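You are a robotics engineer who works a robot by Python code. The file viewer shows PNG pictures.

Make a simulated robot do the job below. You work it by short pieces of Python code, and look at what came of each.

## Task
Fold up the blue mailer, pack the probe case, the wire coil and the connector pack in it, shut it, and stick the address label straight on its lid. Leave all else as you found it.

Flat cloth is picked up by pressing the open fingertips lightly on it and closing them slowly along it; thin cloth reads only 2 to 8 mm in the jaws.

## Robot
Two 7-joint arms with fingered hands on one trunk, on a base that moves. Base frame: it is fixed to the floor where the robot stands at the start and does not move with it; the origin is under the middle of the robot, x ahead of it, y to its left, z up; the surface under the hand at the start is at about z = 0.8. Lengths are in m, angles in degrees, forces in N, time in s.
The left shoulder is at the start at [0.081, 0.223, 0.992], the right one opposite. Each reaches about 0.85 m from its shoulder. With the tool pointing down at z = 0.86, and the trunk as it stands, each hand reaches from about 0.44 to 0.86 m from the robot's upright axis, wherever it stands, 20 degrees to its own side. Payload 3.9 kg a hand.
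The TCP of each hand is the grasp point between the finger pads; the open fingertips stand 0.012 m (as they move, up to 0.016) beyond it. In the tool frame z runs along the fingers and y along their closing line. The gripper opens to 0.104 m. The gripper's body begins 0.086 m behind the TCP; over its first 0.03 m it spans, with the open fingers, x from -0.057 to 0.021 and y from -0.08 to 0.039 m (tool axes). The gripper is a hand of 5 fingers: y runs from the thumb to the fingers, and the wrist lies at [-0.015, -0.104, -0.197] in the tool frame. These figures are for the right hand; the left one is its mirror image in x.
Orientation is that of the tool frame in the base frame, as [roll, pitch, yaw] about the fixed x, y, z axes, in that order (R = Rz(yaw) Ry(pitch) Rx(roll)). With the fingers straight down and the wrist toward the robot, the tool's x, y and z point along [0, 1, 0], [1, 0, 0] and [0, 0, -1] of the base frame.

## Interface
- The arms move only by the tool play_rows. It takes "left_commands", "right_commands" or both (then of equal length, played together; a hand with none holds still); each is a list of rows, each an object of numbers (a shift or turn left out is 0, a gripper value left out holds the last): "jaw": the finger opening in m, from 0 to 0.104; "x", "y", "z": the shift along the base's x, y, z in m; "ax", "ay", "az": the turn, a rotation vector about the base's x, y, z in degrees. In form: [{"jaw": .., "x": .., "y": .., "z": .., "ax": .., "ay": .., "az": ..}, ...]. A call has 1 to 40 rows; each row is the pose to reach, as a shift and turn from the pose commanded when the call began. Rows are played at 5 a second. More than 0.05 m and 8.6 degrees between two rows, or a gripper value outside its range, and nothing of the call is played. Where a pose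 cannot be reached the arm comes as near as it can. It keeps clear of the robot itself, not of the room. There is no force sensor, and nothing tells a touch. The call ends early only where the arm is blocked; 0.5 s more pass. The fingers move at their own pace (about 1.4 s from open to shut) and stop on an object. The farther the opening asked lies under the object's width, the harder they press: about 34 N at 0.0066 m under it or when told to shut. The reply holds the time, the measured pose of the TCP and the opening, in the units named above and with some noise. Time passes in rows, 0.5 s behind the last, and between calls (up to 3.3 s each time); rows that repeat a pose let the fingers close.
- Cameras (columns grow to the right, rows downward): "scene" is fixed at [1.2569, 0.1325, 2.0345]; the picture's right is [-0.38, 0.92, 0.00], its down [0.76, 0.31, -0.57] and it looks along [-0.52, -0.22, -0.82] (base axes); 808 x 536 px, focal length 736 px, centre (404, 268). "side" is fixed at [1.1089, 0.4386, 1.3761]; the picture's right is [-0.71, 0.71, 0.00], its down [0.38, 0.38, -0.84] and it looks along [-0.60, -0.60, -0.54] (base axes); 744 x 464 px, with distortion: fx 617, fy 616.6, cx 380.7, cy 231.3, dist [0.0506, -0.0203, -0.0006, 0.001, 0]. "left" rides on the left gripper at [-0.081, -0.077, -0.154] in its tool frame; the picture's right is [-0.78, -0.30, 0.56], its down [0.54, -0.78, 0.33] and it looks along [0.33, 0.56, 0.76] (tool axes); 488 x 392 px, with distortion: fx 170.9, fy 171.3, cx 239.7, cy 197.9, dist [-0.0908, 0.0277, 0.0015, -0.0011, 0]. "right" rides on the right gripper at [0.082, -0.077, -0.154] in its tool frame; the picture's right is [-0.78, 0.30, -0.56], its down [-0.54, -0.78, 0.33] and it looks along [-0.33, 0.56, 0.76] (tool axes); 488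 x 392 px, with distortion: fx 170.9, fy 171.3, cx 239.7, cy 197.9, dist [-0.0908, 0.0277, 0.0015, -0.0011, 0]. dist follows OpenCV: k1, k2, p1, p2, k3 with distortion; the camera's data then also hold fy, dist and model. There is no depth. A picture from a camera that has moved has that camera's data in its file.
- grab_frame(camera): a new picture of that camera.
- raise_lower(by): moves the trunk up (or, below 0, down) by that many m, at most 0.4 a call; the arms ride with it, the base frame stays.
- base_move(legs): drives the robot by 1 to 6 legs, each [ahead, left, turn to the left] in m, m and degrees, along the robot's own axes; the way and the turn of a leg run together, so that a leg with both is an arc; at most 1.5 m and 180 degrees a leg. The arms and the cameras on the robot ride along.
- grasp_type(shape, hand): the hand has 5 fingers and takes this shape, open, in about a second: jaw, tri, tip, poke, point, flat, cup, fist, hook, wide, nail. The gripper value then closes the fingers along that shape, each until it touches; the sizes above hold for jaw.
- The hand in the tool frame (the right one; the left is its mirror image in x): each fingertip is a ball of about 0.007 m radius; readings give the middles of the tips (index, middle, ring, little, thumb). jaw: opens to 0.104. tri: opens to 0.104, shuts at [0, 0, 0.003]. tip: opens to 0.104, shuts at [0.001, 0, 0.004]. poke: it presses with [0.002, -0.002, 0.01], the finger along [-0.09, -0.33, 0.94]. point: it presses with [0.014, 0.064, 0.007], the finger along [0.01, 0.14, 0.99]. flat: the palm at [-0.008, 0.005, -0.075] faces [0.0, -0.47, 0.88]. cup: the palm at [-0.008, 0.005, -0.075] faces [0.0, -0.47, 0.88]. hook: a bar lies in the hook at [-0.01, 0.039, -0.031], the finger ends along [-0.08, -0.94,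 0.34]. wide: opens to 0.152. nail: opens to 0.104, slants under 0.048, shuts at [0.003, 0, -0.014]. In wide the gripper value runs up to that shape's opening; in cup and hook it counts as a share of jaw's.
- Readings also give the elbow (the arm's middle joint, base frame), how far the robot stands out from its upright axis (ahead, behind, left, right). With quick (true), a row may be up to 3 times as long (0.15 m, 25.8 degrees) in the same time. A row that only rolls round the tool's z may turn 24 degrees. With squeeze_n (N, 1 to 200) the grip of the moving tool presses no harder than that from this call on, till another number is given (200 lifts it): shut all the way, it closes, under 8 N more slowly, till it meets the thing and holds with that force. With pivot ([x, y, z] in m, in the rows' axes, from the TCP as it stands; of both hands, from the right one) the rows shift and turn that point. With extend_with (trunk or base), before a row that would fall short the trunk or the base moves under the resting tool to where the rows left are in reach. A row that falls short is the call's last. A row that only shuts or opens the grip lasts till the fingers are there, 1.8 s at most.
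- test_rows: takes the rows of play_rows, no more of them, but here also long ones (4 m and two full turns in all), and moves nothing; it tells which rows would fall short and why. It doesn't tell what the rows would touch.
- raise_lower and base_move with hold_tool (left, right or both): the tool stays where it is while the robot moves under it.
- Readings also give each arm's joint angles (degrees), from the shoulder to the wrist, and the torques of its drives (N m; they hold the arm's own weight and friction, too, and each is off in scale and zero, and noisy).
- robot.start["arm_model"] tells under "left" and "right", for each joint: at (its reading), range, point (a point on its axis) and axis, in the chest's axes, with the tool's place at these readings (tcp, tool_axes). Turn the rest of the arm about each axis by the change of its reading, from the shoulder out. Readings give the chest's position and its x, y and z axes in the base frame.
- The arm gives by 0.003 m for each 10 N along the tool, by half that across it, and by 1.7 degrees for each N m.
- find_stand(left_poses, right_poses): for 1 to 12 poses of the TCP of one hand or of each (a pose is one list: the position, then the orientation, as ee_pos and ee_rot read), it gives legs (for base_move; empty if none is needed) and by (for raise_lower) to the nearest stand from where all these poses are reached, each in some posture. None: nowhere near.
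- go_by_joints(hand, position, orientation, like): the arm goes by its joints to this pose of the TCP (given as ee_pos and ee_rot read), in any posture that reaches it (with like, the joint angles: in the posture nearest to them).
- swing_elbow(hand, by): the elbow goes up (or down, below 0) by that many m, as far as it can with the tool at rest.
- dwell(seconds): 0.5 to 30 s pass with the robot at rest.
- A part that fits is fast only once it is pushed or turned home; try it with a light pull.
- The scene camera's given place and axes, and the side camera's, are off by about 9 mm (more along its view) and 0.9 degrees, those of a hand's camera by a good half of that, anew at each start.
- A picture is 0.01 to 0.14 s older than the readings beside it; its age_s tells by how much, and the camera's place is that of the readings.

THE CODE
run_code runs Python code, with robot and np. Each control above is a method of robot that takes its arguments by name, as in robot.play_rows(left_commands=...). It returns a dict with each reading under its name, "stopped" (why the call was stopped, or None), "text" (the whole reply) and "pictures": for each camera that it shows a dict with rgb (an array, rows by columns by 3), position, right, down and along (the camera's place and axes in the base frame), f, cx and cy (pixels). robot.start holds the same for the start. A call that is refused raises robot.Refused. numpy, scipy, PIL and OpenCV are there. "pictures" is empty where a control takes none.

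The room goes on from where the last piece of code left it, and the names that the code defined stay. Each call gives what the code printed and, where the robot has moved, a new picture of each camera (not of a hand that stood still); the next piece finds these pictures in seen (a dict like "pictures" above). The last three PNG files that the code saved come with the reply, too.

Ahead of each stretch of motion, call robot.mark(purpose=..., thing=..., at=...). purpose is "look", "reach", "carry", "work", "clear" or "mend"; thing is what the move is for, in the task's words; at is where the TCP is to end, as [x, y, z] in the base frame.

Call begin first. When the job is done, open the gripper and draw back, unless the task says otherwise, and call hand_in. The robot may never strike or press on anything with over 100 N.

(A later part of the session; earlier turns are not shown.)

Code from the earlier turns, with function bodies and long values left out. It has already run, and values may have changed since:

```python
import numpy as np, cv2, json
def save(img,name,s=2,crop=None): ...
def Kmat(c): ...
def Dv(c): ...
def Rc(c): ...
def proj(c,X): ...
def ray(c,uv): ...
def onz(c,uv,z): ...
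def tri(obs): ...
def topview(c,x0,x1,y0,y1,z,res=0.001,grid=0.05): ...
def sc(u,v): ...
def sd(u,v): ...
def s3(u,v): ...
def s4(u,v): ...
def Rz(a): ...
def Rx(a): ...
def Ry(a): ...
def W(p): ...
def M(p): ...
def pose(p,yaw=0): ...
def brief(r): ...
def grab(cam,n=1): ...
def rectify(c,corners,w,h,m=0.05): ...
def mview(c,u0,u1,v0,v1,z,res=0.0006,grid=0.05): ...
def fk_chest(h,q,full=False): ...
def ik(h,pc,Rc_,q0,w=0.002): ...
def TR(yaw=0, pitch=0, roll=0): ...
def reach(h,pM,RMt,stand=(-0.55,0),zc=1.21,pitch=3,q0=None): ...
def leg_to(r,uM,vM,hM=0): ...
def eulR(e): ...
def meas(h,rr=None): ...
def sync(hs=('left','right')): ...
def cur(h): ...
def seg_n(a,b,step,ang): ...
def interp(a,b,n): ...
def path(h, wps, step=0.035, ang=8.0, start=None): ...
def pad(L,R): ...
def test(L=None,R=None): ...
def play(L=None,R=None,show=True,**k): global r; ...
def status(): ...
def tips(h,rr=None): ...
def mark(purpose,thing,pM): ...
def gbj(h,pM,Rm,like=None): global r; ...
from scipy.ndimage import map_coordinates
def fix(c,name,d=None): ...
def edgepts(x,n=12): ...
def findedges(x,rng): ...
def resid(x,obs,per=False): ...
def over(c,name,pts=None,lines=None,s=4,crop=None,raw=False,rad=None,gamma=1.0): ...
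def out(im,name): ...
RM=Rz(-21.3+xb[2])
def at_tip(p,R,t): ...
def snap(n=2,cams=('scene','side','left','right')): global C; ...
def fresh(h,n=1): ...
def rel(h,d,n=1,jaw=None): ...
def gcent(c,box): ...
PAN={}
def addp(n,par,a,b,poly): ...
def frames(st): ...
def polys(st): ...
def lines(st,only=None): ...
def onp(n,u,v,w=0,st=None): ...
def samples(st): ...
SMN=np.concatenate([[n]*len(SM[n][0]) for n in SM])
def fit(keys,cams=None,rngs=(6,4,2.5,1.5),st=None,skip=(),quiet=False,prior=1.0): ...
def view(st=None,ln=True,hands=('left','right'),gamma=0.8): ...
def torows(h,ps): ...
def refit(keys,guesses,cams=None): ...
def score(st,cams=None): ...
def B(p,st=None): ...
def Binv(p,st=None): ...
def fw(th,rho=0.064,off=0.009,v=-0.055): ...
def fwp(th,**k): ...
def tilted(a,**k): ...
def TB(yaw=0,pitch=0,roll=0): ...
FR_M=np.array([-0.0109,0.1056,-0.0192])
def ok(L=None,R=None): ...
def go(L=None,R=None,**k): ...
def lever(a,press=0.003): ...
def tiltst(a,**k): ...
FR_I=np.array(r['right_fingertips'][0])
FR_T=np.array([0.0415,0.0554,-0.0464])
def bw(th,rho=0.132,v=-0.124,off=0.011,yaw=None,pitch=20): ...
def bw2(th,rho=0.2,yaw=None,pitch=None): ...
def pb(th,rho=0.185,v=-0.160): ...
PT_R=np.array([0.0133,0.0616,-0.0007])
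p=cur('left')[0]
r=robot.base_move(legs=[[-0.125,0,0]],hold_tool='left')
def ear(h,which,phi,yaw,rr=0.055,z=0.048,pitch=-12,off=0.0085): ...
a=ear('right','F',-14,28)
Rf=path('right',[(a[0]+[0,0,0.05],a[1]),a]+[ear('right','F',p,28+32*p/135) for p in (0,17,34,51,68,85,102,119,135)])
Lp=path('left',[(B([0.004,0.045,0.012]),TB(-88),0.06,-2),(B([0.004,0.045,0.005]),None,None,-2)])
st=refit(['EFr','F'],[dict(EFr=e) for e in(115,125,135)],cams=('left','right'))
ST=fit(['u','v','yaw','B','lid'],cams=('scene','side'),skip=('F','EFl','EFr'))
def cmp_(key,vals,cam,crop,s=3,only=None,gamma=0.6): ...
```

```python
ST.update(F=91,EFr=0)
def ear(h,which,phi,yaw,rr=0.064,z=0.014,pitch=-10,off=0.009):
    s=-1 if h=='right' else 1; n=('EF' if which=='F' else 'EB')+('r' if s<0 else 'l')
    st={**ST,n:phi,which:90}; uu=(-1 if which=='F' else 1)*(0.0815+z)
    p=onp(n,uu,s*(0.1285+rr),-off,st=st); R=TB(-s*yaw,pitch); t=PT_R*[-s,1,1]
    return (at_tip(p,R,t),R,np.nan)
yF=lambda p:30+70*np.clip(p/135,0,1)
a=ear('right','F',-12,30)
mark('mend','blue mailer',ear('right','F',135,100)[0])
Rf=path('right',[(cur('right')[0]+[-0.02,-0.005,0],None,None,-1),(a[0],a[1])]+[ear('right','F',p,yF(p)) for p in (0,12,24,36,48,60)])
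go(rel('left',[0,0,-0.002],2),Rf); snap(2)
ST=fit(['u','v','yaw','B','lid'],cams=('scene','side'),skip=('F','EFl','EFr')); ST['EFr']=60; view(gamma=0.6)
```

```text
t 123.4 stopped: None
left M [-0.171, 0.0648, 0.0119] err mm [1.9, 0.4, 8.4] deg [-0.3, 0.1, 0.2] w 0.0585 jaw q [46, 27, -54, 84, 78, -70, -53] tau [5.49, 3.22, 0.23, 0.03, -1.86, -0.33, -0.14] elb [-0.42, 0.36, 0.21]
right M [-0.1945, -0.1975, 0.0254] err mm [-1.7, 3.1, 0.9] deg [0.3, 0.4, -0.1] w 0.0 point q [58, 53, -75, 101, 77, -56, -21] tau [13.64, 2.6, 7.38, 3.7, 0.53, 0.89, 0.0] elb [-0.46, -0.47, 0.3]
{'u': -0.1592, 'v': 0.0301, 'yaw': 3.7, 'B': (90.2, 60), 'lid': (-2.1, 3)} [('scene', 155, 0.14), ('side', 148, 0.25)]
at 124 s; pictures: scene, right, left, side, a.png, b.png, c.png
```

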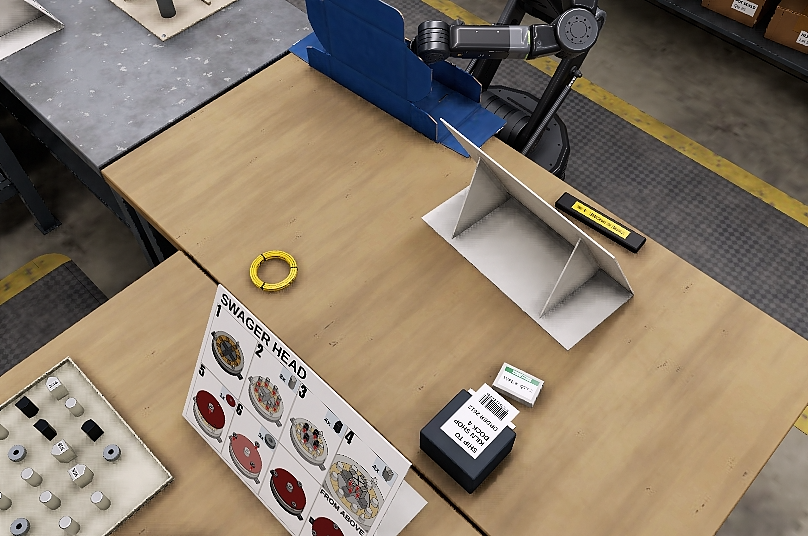

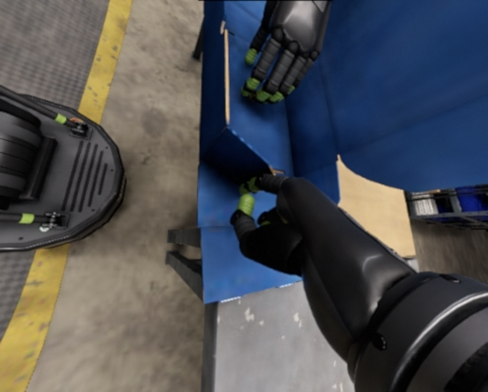

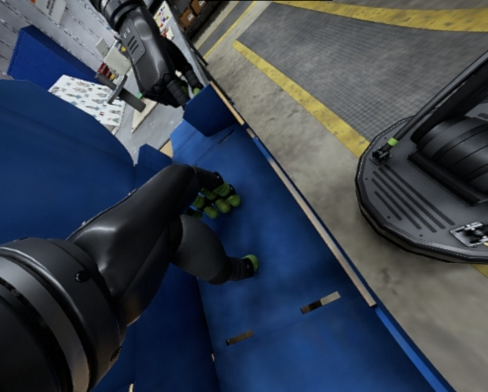

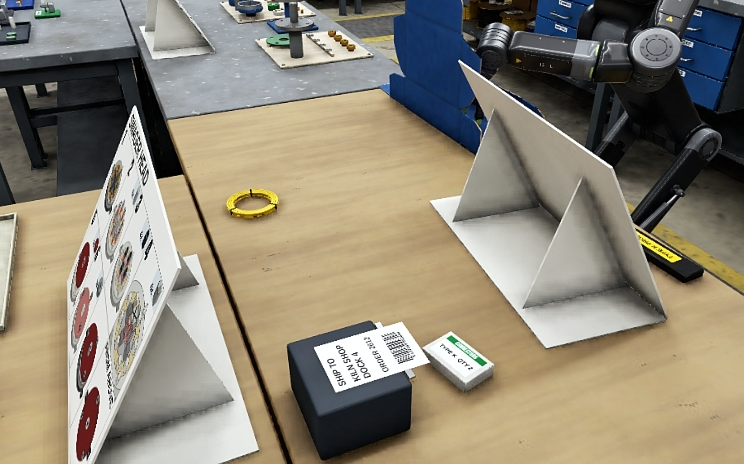

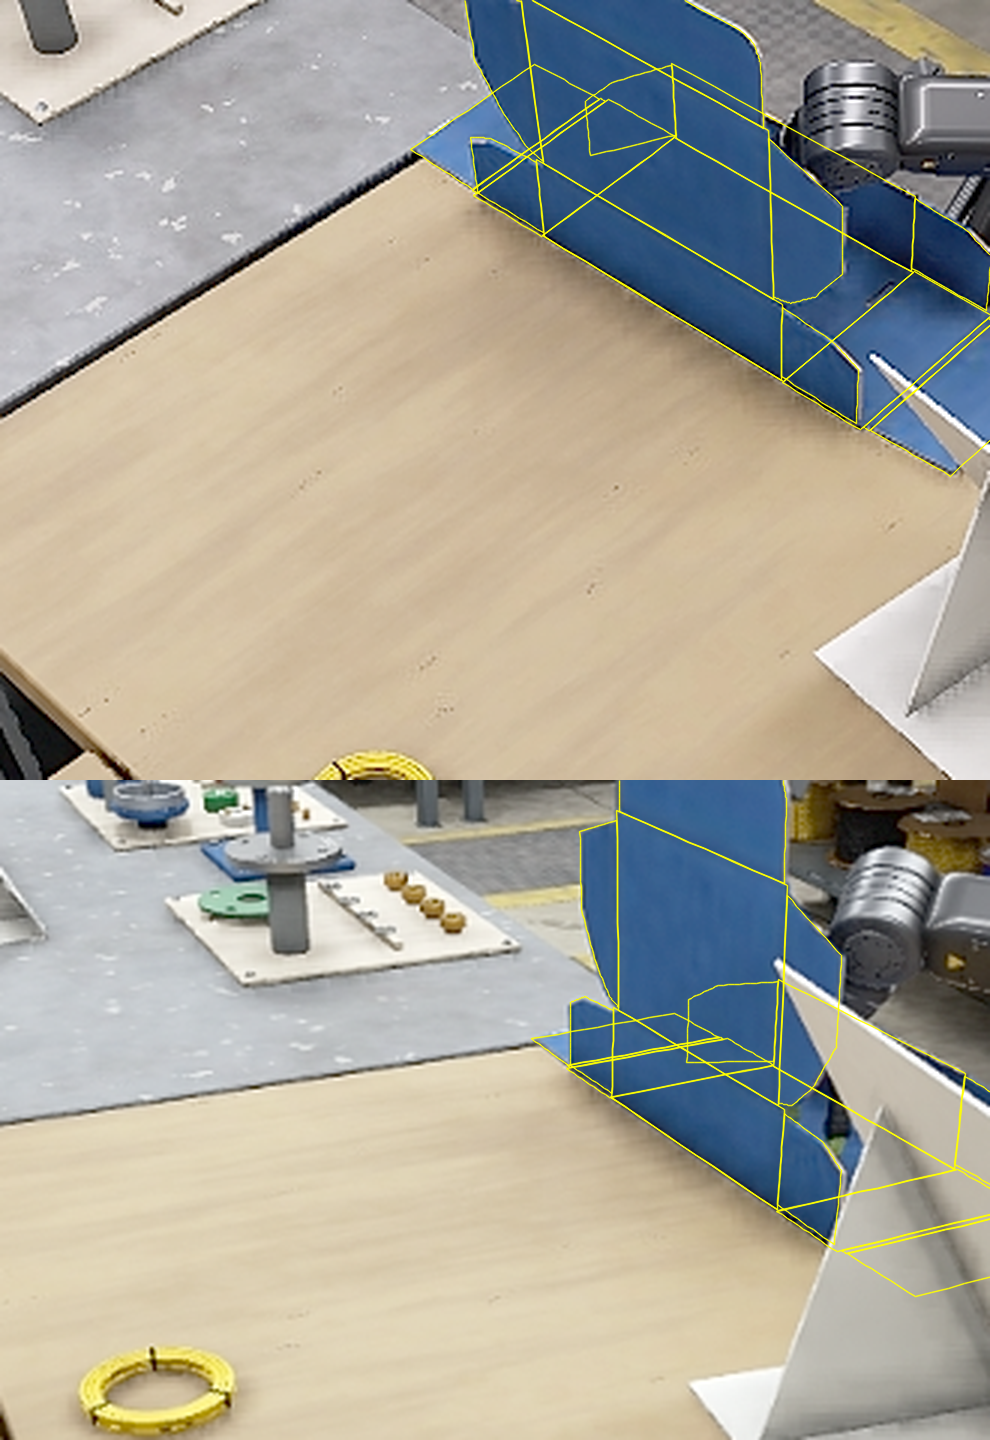

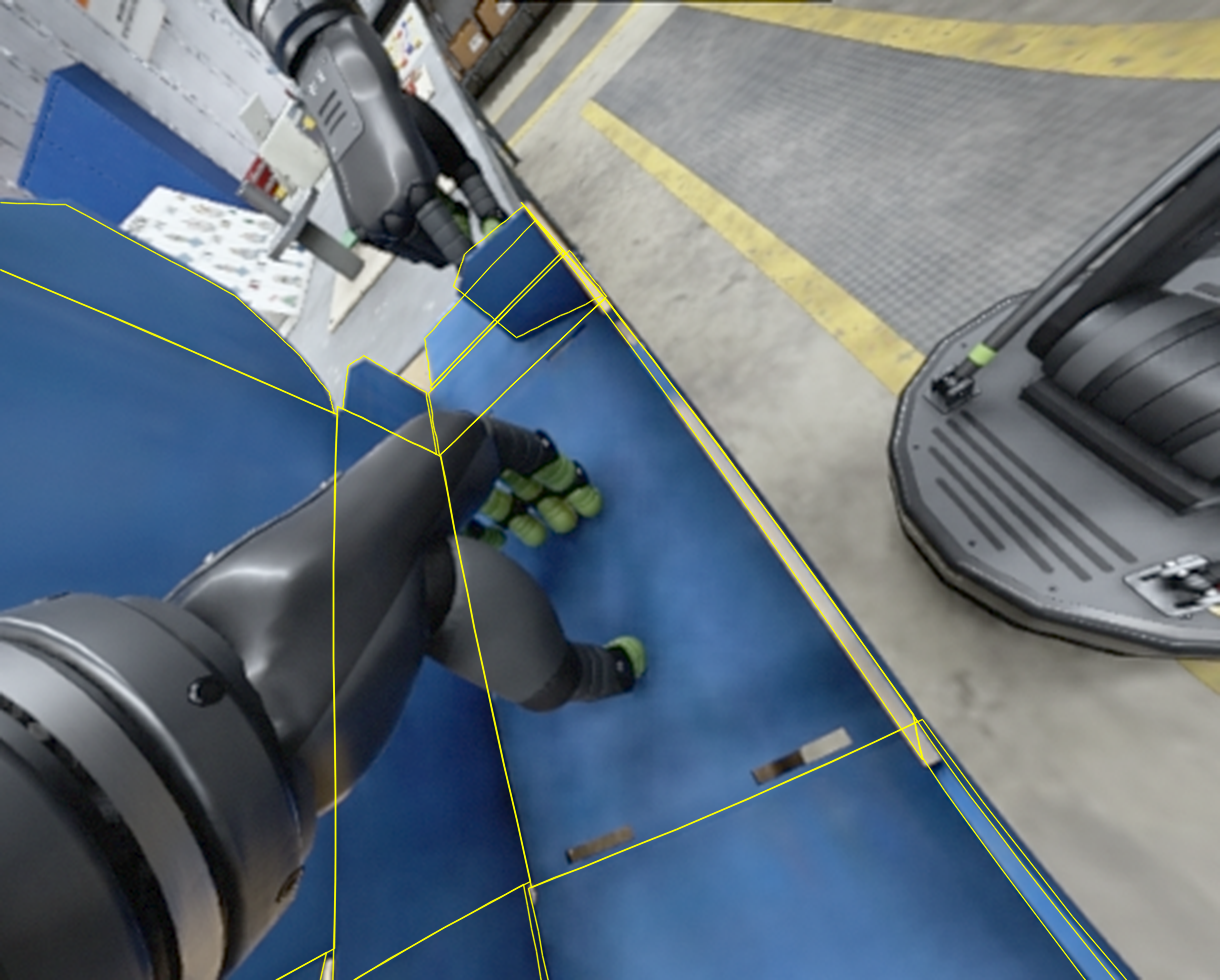

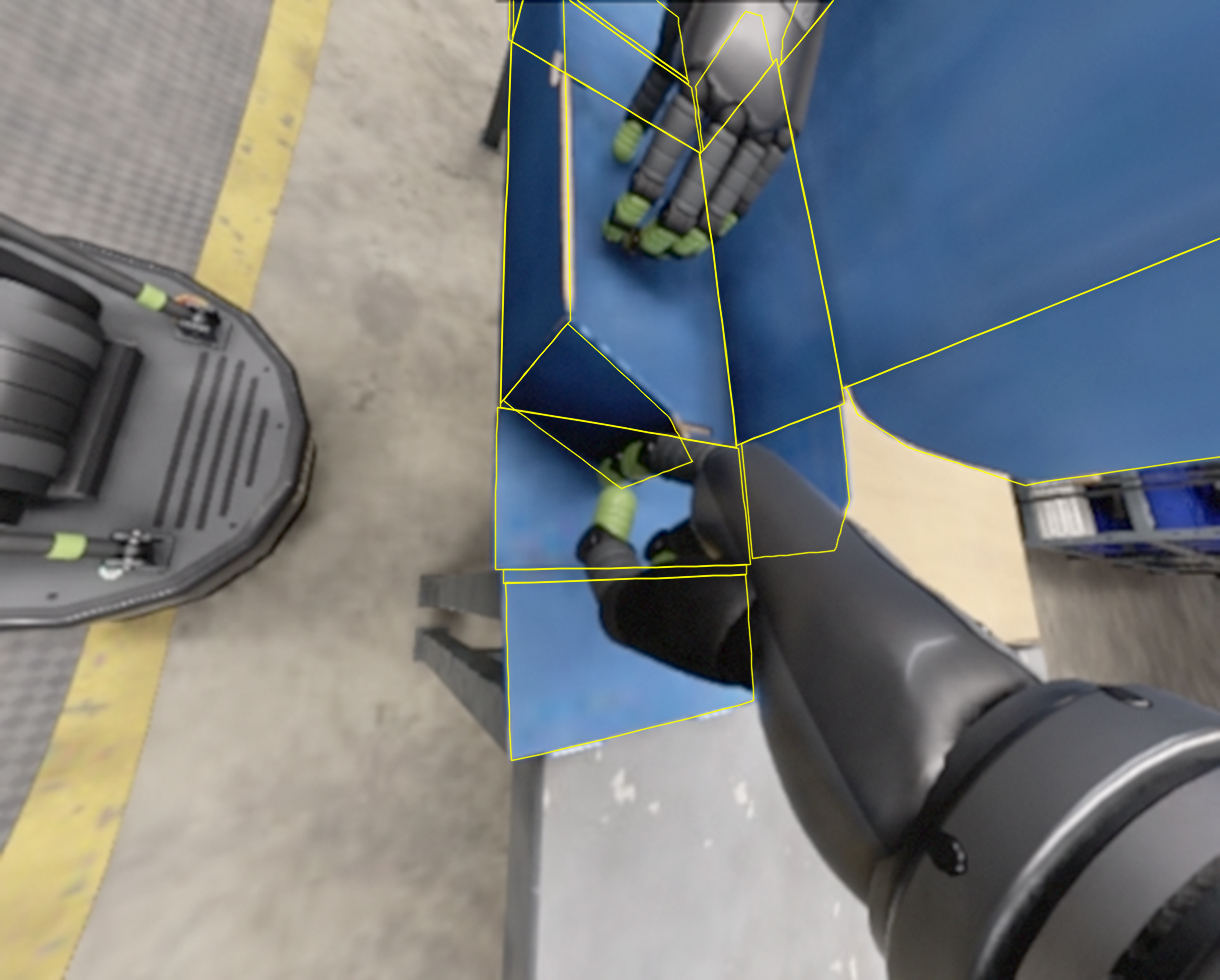

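```python
sync(['right'])
go(None,path('right',[ear('right','F',p,yF(p)) for p in (75,90,105,120,133)]+[ear('right','F',p,95) for p in (115,95,75,64)])); snap(2)
# fit using contrast edges inside the blue area too
def edgescore(st,names_,cams):
    tot=0;P_,N_,T_=samples(st); sel=np.isin(SMN,names_)
    for k in cams:
        cc=fix(C[k],k); uv=proj(cc,W(P_[sel])); t=proj(cc,W(P_[sel]+T_[sel]*1e-3))-uv; t/=np.linalg.norm(t,axis=1,keepdims=True)+1e-12; n=np.c_[-t[:,1],t[:,0]]
        im=np.log(cc['rgb'].astype(float)+12); H_,W_=im.shape[:2]; okk=(uv[:,0]>3)&(uv[:,0]<W_-4)&(uv[:,1]>3)&(uv[:,1]<H_-4)
        a=uv[okk]+1.3*n[okk]; b=uv[okk]-1.3*n[okk]; g=0
        for ch in range(3): g=g+abs(map_coordinates(im[...,ch],[a[:,1],a[:,0]],order=1)-map_coordinates(im[...,ch],[b[:,1],b[:,0]],order=1))
        tot+=np.minimum(g,0.8).sum()
    return tot
def scan(key,lo,hi,cams=('left','right'),names_=None,step=1.0,show=True):
    vs=np.arange(lo,hi+.01,step); s=np.array([edgescore({**ST,key:v},names_ or [key],cams) for v in vs]); i=int(np.argmax(s))
    if show: print(key,vs[i],'score %.1f median %.1f'%(s[i],np.median(s)))
    ST[key]=float(vs[i]); return vs[i]
scan('F',80,100,names_=['F','EFl']); scan('EFr',50,130); view(gamma=0.6)
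```

```text
t 126.0 stopped: None
left M [-0.1715, 0.0621, 0.0111] err mm [1.4, -2.3, 7.6] deg [-0.3, 0.1, 0.3] w 0.0591 jaw q [46, 27, -54, 85, 78, -70, -52] tau [5.69, 4.53, 0.03, -1.05, -2.46, -0.7, -0.16] elb [-0.42, 0.36, 0.21]
right M [-0.1541, -0.1959, 0.0233] err mm [0.0, -1.8, -1.2] deg [0.3, -0.4, 0.5] w 0.096 point q [64, 42, -75, 81, 95, -69, -68] tau [16.04, 0.68, 6.45, 3.08, 0.94, 0.15, -0.09] elb [-0.41, -0.43, 0.29]
F 88.0 score 164.4 median 110.3
EFr 86.0 score 39.0 median 30.9
at 126 s; pictures: scene, right, side, a.png, b.png, c.png
```

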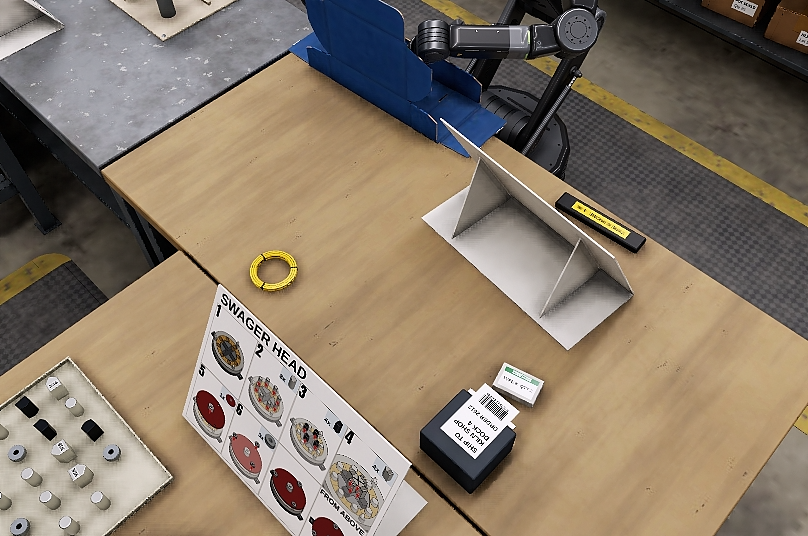

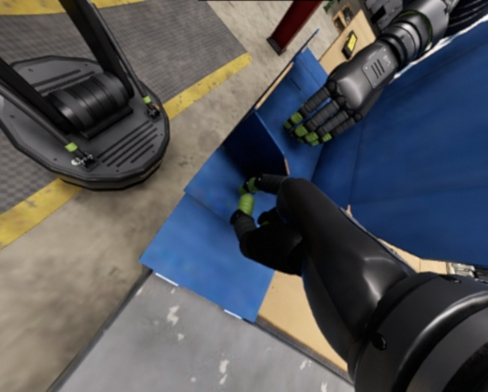

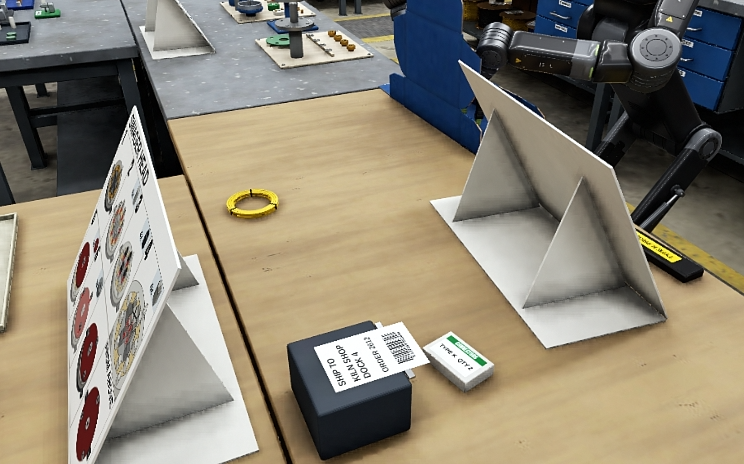

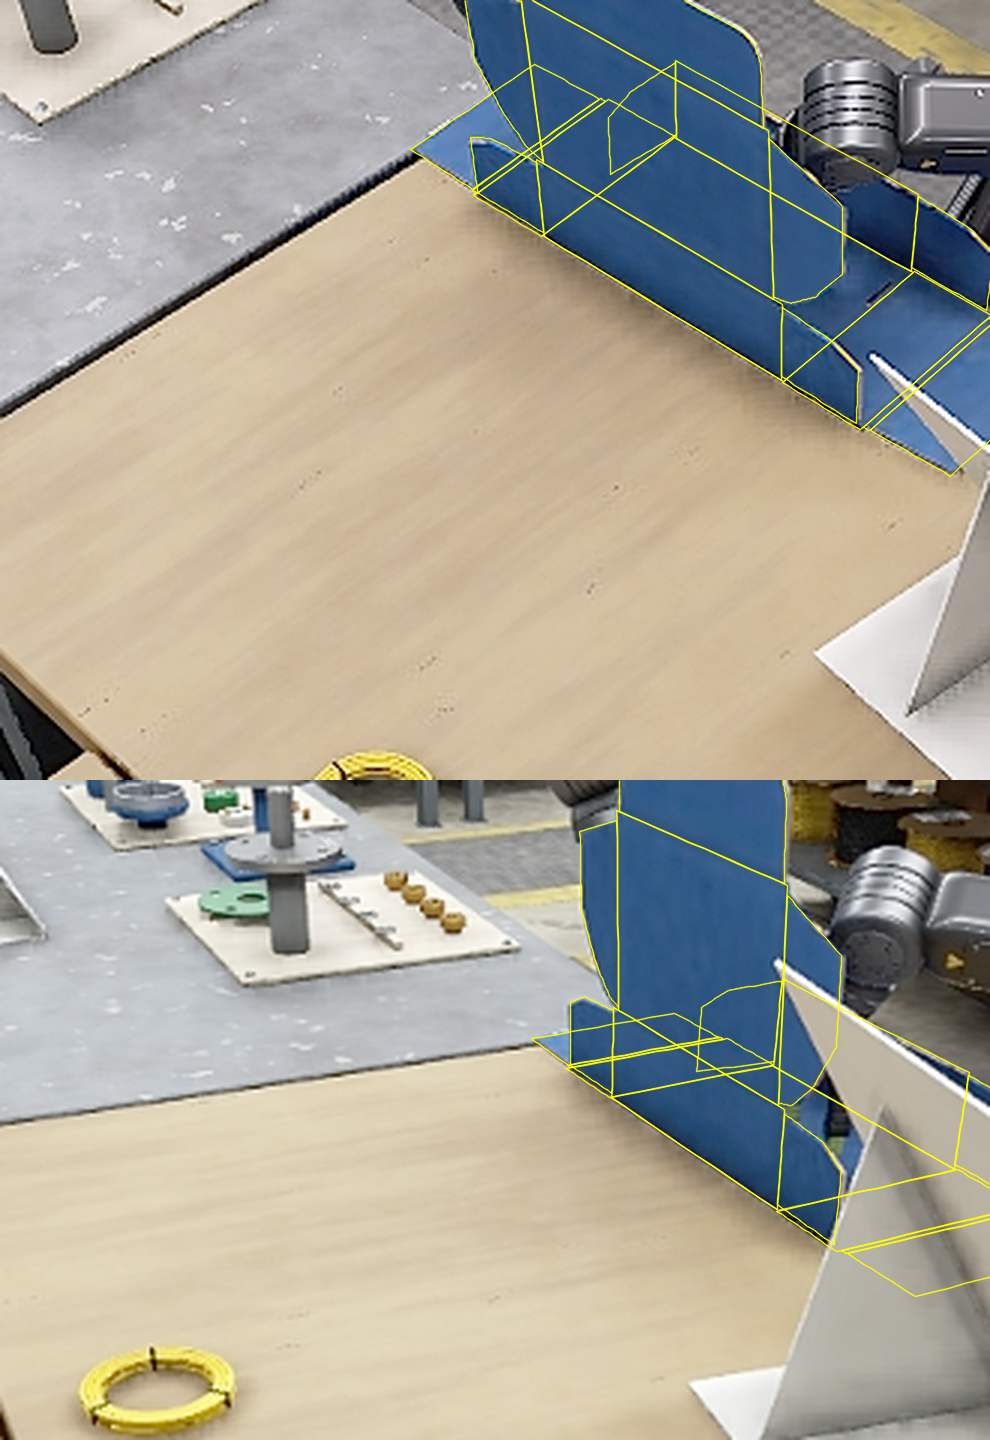

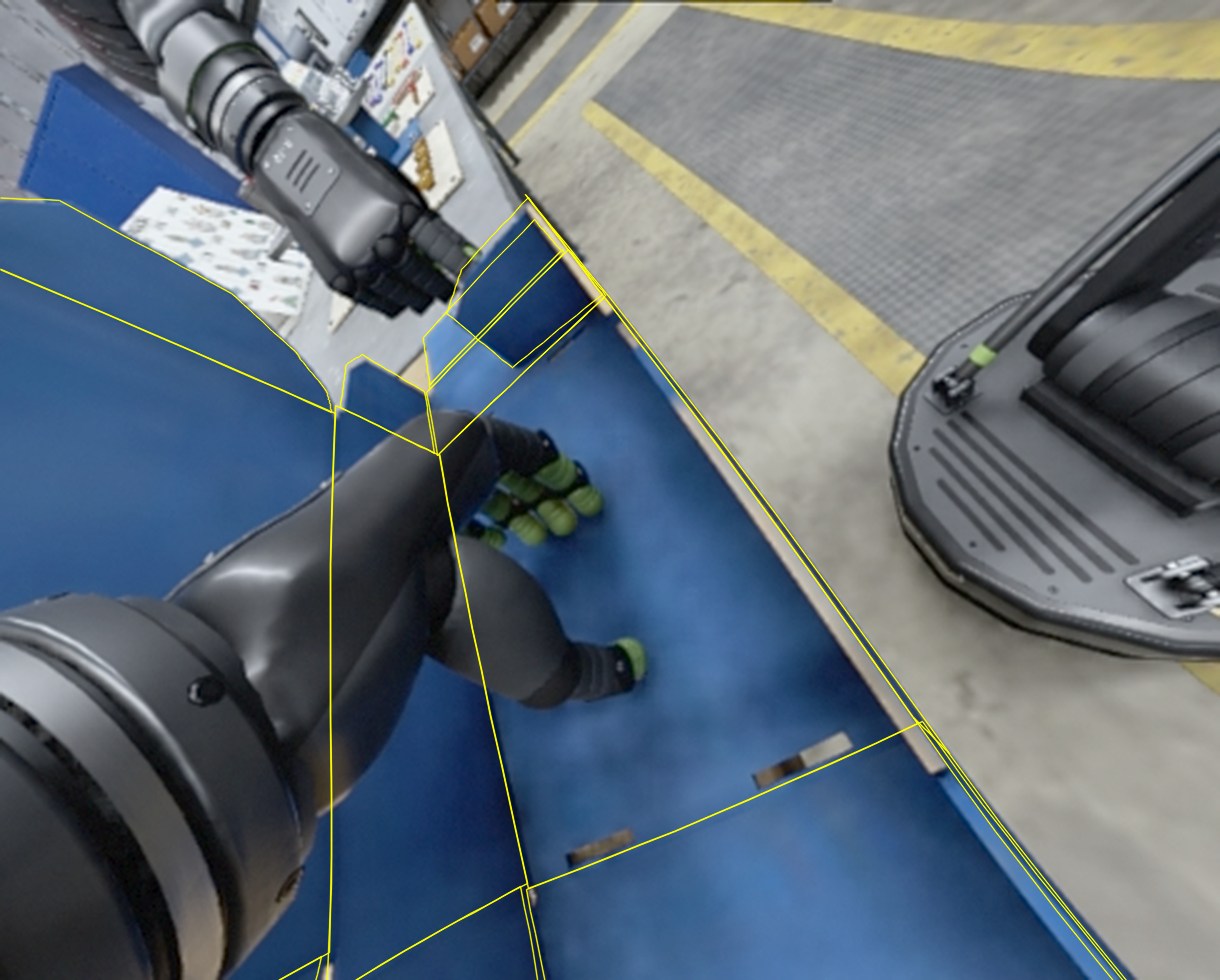

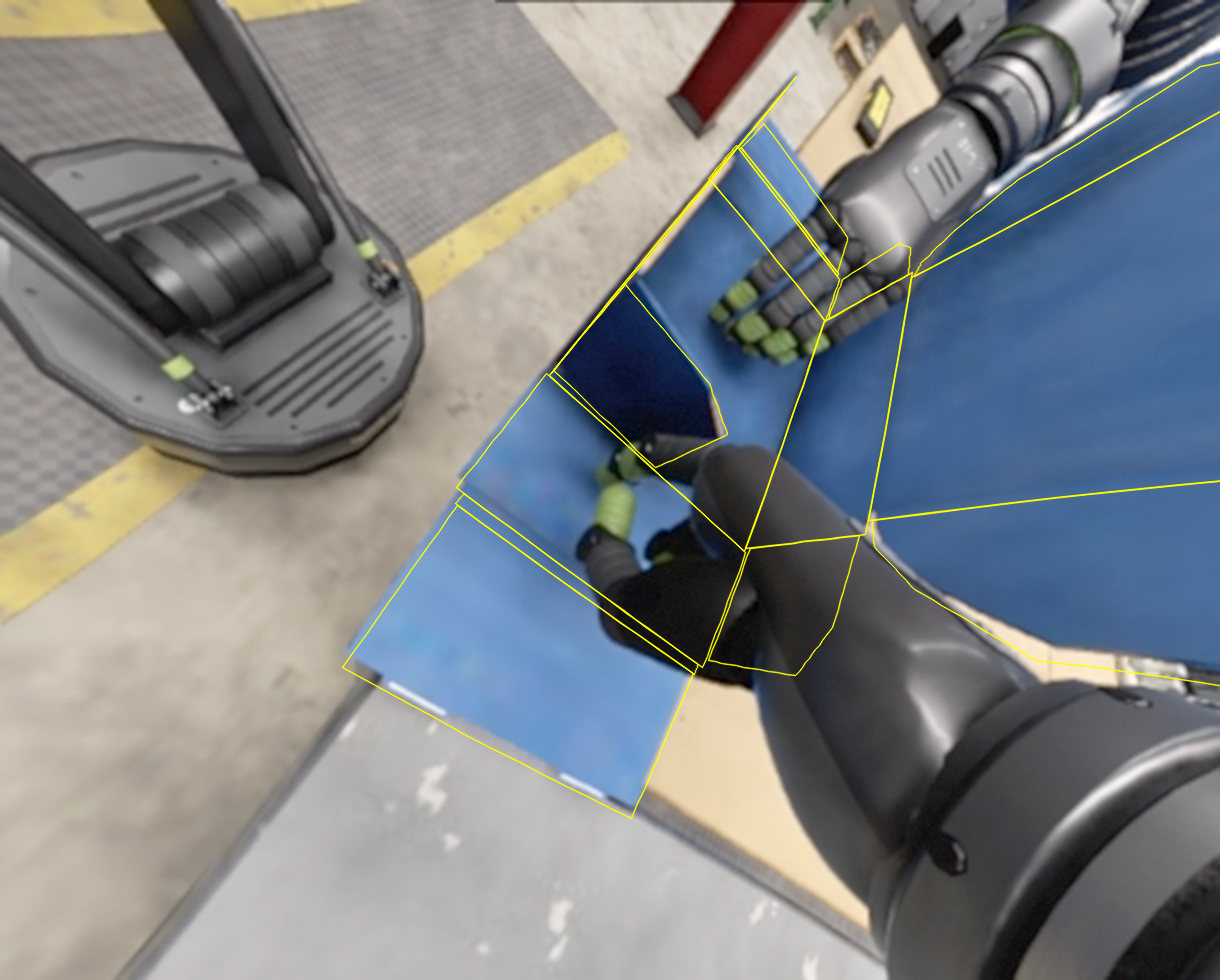

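```python
print(ST)
status()
C=snap(3)
print(C.keys())
out(C['scene']['rgb'],'a.png'); out(C['side']['rgb'],'b.png')
```

```text
{'F': 88.0, 'B': np.float64(90.20931227714543), 'lid': np.float64(-2.128081693216562), 'T': 0.0, 'EFl': np.float64(0.25721054137289734), 'EBl': np.float64(-1.2501523727880353), 'Sl': 0.0, 'Kl': 0.0, 'Il': 0.0, 'Wl': 0.0, 'EFr': 86.0, 'EBr': 0.0, 'Sr': 0.0, 'Kr': 0.0, 'Ir': 0.0, 'Wr': np.float64(1.963310837209241), 'u': np.float64(-0.15921490856246265), 'v': np.float64(0.030076393084517032), 'yaw': np.float64(3.7045383417558044), 'z': 0.0005, 'rx': 0, 'ry': 0}
t 126.0 stopped: None
left M [-0.1715, 0.0621, 0.0111] err mm [1.4, -2.3, 7.6] deg [-0.3, 0.1, 0.3] w 0.0591 jaw q [46, 27, -54, 85, 78, -70, -52] tau [5.69, 4.53, 0.03, -1.05, -2.46, -0.7, -0.16] elb [-0.42, 0.36, 0.21]
right M [-0.1541, -0.1959, 0.0233] err mm [0.0, -1.8, -1.2] deg [0.3, -0.4, 0.5] w 0.096 point q [64, 42, -75, 81, 95, -69, -68] tau [16.04, 0.68, 6.45, 3.08, 0.94, 0.15, -0.09] elb [-0.41, -0.43, 0.29]
dict_keys(['scene', 'side', 'left', 'right'])
at 126 s; pictures: a.png, b.png
```

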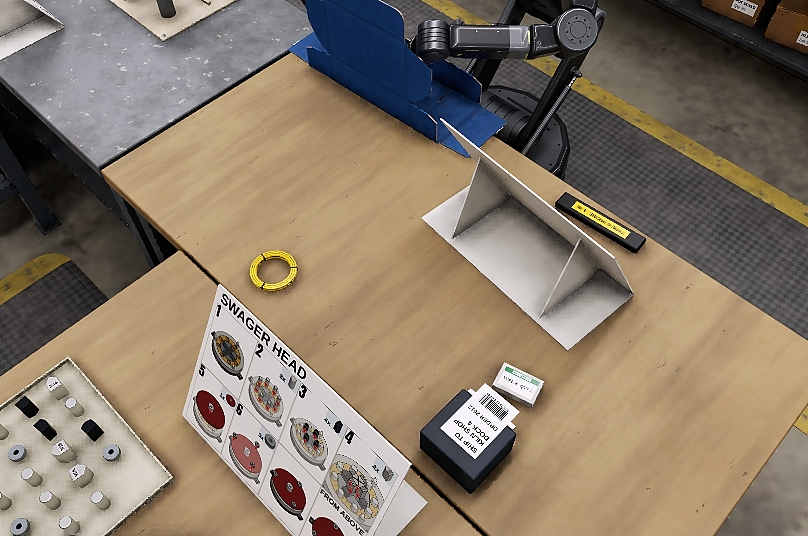

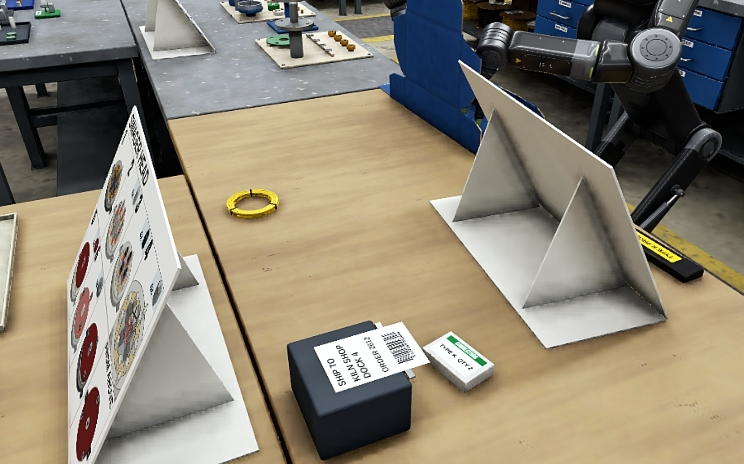

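```python
view()
print(PAN)
```

```text
{'base': (None, array([0., 0., 0.]), array([0., 1., 0.]), array([[-0.0815, -0.1305,  0.    ],
       [ 0.0815, -0.1305,  0.    ],
       [ 0.0815,  0.1305,  0.    ],
       [-0.0815,  0.1305,  0.    ]])), 'F': ('base', array([-0.0815,  0.    ,  0.    ]), array([-0.0815,  1.    ,  0.    ]), array([[-0.0815,  0.1285,  0.    ],
       [-0.159 ,  0.1285,  0.    ],
       [-0.159 , -0.1285,  0.    ],
       [-0.0815, -0.1285,  0.    ]])), 'B': ('base', array([0.0815, 0.    , 0.    ]), array([ 0.0815, -1.    ,  0.    ]), array([[ 0.0815,  0.1285,  0.    ],
       [ 0.16  ,  0.1285,  0.    ],
       [ 0.16  , -0.1285,  0.    ],
       [ 0.0815, -0.1285,  0.    ]])), 'lid': ('B', array([0.16, 0.  , 0.  ]), array([ 0.16, -1.  ,  0.  ]), array([[ 0.16 ,  0.12 ,  0.   ],
       [ 0.318,  0.12 ,  0.   ],
       [ 0.318, -0.12 ,  0.   ],
       [ 0.16 , -0.12 ,  0.   ]])), 'T': ('lid', array([0.318, 0.   , 0.   ]), array([ 0.318, -1.   ,  0.   ]), array([[ 0.318 ,  0.1155,  0.    ],
       [ 0.372 ,  0.1145,  0.    ],
       [ 0.385 ,  0.109 ,  0.    ],
       [ 0.39  ,  0.097 ,  0.    ],
       [ 0.39  , -0.097 ,  0.    ],
       [ 0.385 , -0.109 ,  0.    ],
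       [ 0.372 , -0.1145,  0.    ],
       [ 0.318 , -0.1155,  0.    ]])), 'EFl': ('F', array([0.    , 0.1285, 0.    ]), array([1.    , 0.1285, 0.    ]), array([[-0.0855,  0.1285,  0.    ],
       [-0.0855,  0.205 ,  0.    ],
       [-0.142 ,  0.205 ,  0.    ],
       [-0.154 ,  0.18  ,  0.    ],
       [-0.157 ,  0.1285,  0.    ]])), 'EBl': ('B', array([0.    , 0.1285, 0.    ]), array([1.    , 0.1285, 0.    ]), array([[0.0855, 0.1285, 0.    ],
       [0.0855, 0.205 , 0.    ],
       [0.142 , 0.205 , 0.    ],
       [0.154 , 0.18  , 0.    ],
       [0.157 , 0.1285, 0.    ]])), 'Sl': ('base', array([0.    , 0.1305, 0.    ]), array([1.    , 0.1305, 0.    ]), array([[-0.083 ,  0.1305,  0.    ],
       [-0.083 ,  0.209 ,  0.    ],
       [ 0.083 ,  0.209 ,  0.    ],
       [ 0.083 ,  0.1305,  0.    ]])), 'Kl': ('Sl', array([0.   , 0.209, 0.   ]), array([1.   , 0.209, 0.   ]), array([[-0.079,  0.209,  0.   ],
       [-0.079,  0.215,  0.   ],
       [ 0.079,  0.215,  0.   ],
       [ 0.079,  0.209,  0.   ]])), 'Il': ('Kl', array([0.   , 0.215, 0.   ]), array([1.   , 0.215, 0.   ]), array([[-0.078 ,  0.215 ,  0.    ],
       [-0.076 ,  0.2915,  0.    ],
       [ 0.076 ,  0.2915,  0.    ],
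       [ 0.078 ,  0.215 ,  0.    ]])), 'Wl': ('lid', array([0.  , 0.12, 0.  ]), array([1.  , 0.12, 0.  ]), array([[0.162, 0.12 , 0.   ],
       [0.166, 0.137, 0.   ],
       [0.187, 0.161, 0.   ],
       [0.225, 0.187, 0.   ],
       [0.288, 0.187, 0.   ],
       [0.311, 0.12 , 0.   ]])), 'EFr': ('F', array([ 0.    , -0.1285,  0.    ]), array([-1.    , -0.1285,  0.    ]), array([[-0.0855, -0.1285,  0.    ],
       [-0.0855, -0.205 ,  0.    ],
       [-0.142 , -0.205 ,  0.    ],
       [-0.154 , -0.18  ,  0.    ],
       [-0.157 , -0.1285,  0.    ]])), 'EBr': ('B', array([ 0.    , -0.1285,  0.    ]), array([-1.    , -0.1285,  0.    ]), array([[ 0.0855, -0.1285,  0.    ],
       [ 0.0855, -0.205 ,  0.    ],
       [ 0.142 , -0.205 ,  0.    ],
       [ 0.154 , -0.18  ,  0.    ],
       [ 0.157 , -0.1285,  0.    ]])), 'Sr': ('base', array([ 0.    , -0.1305,  0.    ]), array([-1.    , -0.1305,  0.    ]), array([[-0.083 , -0.1305,  0.    ],
       [-0.083 , -0.209 ,  0.    ],
       [ 0.083 , -0.209 ,  0.    ],
       [ 0.083 , -0.1305,  0.    ]])), 'Kr': ('Sr', array([ 0.   , -0.209,  0.   ]), array([-1.   , -0.209,  0.   ]), array([[-0.079, -0.209,  0.   ],
       [-0.079, -0.215,  0.   ],
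       [ 0.079, -0.215,  0.   ],
       [ 0.079, -0.209,  0.   ]])), 'Ir': ('Kr', array([ 0.   , -0.215,  0.   ]), array([-1.   , -0.215,  0.   ]), array([[-0.078 , -0.215 ,  0.    ],
       [-0.076 , -0.2915,  0.    ],
       [ 0.076 , -0.2915,  0.    ],
       [ 0.078 , -0.215 ,  0.    ]])), 'Wr': ('lid', array([ 0.  , -0.12,  0.  ]), array([-1.  , -0.12,  0.  ]), array([[ 0.162, -0.12 ,  0.   ],
       [ 0.166, -0.137,  0.   ],
       [ 0.187, -0.161,  0.   ],
       [ 0.225, -0.187,  0.   ],
       [ 0.288, -0.187,  0.   ],
       [ 0.311, -0.12 ,  0.   ]]))}
at 126 s; pictures: a.png, b.png, c.png
```

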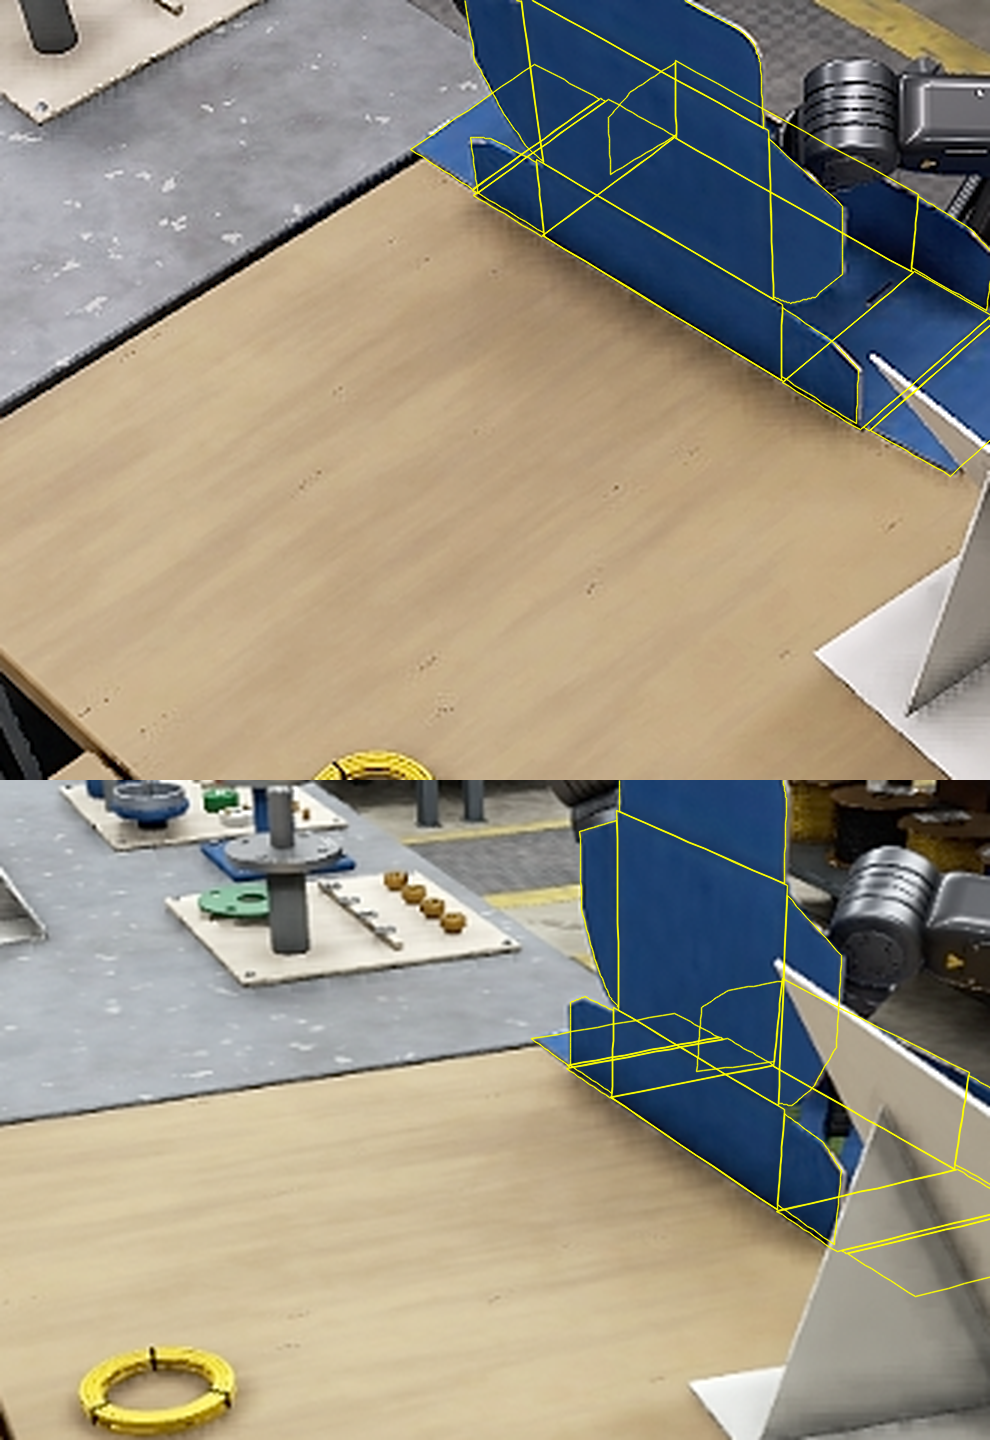

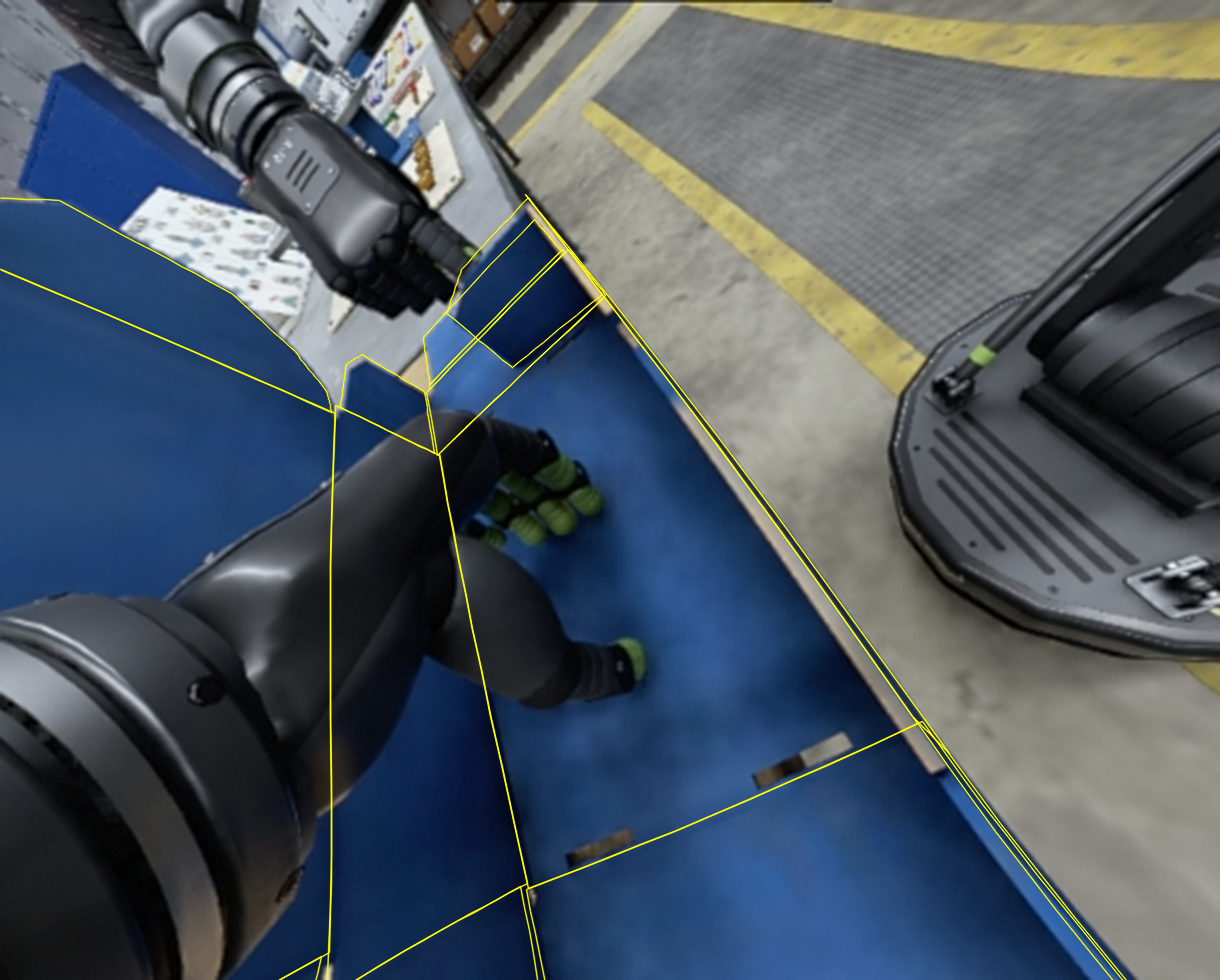

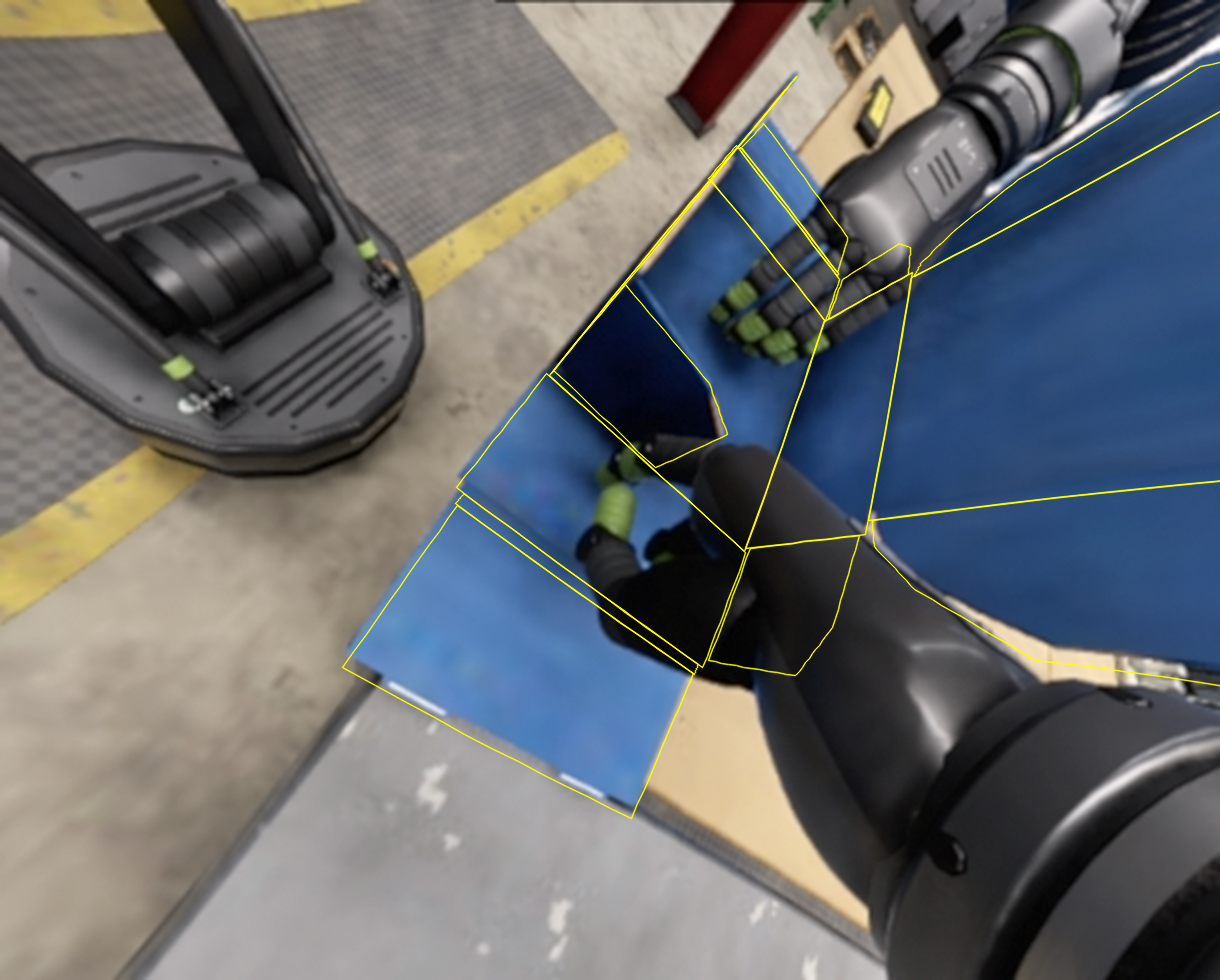

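```python
print(r['right_fingertips'],r['left_fingertips'],FR_I,FR_M,FR_T)
def caps(a,b,ra,rb,n=5): return [np.r_[np.array(a)*(1-t)+np.array(b)*t,ra*(1-t)+rb*t] for t in np.linspace(0,1,n)]
MCP=np.array([[0.008,0.034,-0.066],[-0.011,0.036,-0.068],[-0.029,0.033,-0.069],[-0.046,0.027,-0.072]])
def handmodel(h,tp):
    tp=np.array(tp,float).copy()
    if h=='left': tp[:,0]*=-1
    S=[]
    for i in range(4):
        m=MCP[i]; t=tp[i]; d=np.linalg.norm(t-m); Lf=[0.076,0.080,0.076,0.064][i]
        e=(t-m)/d; nrm=np.array([0,e[2],-e[1]]); nrm/=np.linalg.norm(nrm)
        hh=np.sqrt(max(Lf**2-d**2,0))/2*0.75
        p1=m+(t-m)*0.40+nrm*hh; p2=m+(t-m)*0.75+nrm*hh*0.8
        S+=caps(m,p1,0.011,0.009,3)+caps(p1,p2,0.009,0.008,3)[1:]+caps(p2,t,0.008,0.007,3)[1:]
    for x in(0.006,-0.01,-0.026,-0.042):
        S+=caps([x,0.025,-0.074],[x*0.7-0.004,-0.03,-0.108],0.015,0.018,5)
    tb=np.array([0.004,-0.028,-0.09]); t=tp[4]; mid=(tb+t)/2+[0,-0.012,0]
    S+=caps(tb,mid,0.018,0.012,4)+caps(mid,t,0.012,0.008,5)[1:]
    S+=caps([-0.015,-0.042,-0.125],[-0.015,-0.104,-0.197],0.03,0.042,5)
    S+=[np.r_[0.082,-0.077,-0.154,0.015]]
    S=np.array(S)
    if h=='left': S[:,0]*=-1
    return S
def drawS(im,c,name,S,p,R,s,crop=(0,0)):
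    cc=fix(c,name)
    for q in S:
        P=W(p+R@q[:3]); d=P-cc['position']; e=np.cross(d,[0.3,0.2,1]); e/=np.linalg.norm(e); g=np.cross(d,e); g/=np.linalg.norm(g); a=np.linspace(0,2*np.pi,20)[:,None]
        uv=proj(cc,P+q[3]*(e*np.cos(a)+g*np.sin(a)))
        if uv.min()>-900: cv2.polylines(im,[np.round((uv-crop[:2]+.5)*s-.5).astype(np.int32)],True,(255,0,0),1)
    return im
def mM(h): 
    p,R=meas(h); return M(p),RM.T@R
TP_point=np.array(r['right_fingertips'])
cr=(110,10,230,150); im=over(C['left'],'left',s=8,crop=cr,gamma=0.7); im0=im.copy()
a=np.hstack([im0,drawS(im,C['left'],'left',handmodel('right',TP_point),*mM('right'),8,np.array(cr))]); out(a,'a.png')
cr=(270,30,420,160); im=over(C['right'],'right',s=6,crop=cr,gamma=0.7); im0=im.copy()
a=np.hstack([im0,drawS(im,C['right'],'right',handmodel('left',r['left_fingertips']),*mM('left'),6,np.array(cr))]); out(a,'b.png')
```

```text
[[0.0135, 0.062, -0.0007], [-0.0096, -0.0064, -0.0581], [-0.0248, -0.0106, -0.0627], [-0.0369, -0.0104, -0.0669], [0.0177, 0.0312, -0.0268]] [[-0.0067, 0.0372, 0.0042], [0.0107, 0.0358, 0.0039], [0.0266, 0.0374, 0.0003], [0.0427, 0.0395, -0.0123], [0.0, -0.038, 0.0028]] [ 0.0106  0.0921 -0.02  ] [-0.0109  0.1056 -0.0192] [ 0.0415  0.0554 -0.0464]
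at 126 s; pictures: a.png, b.png
```

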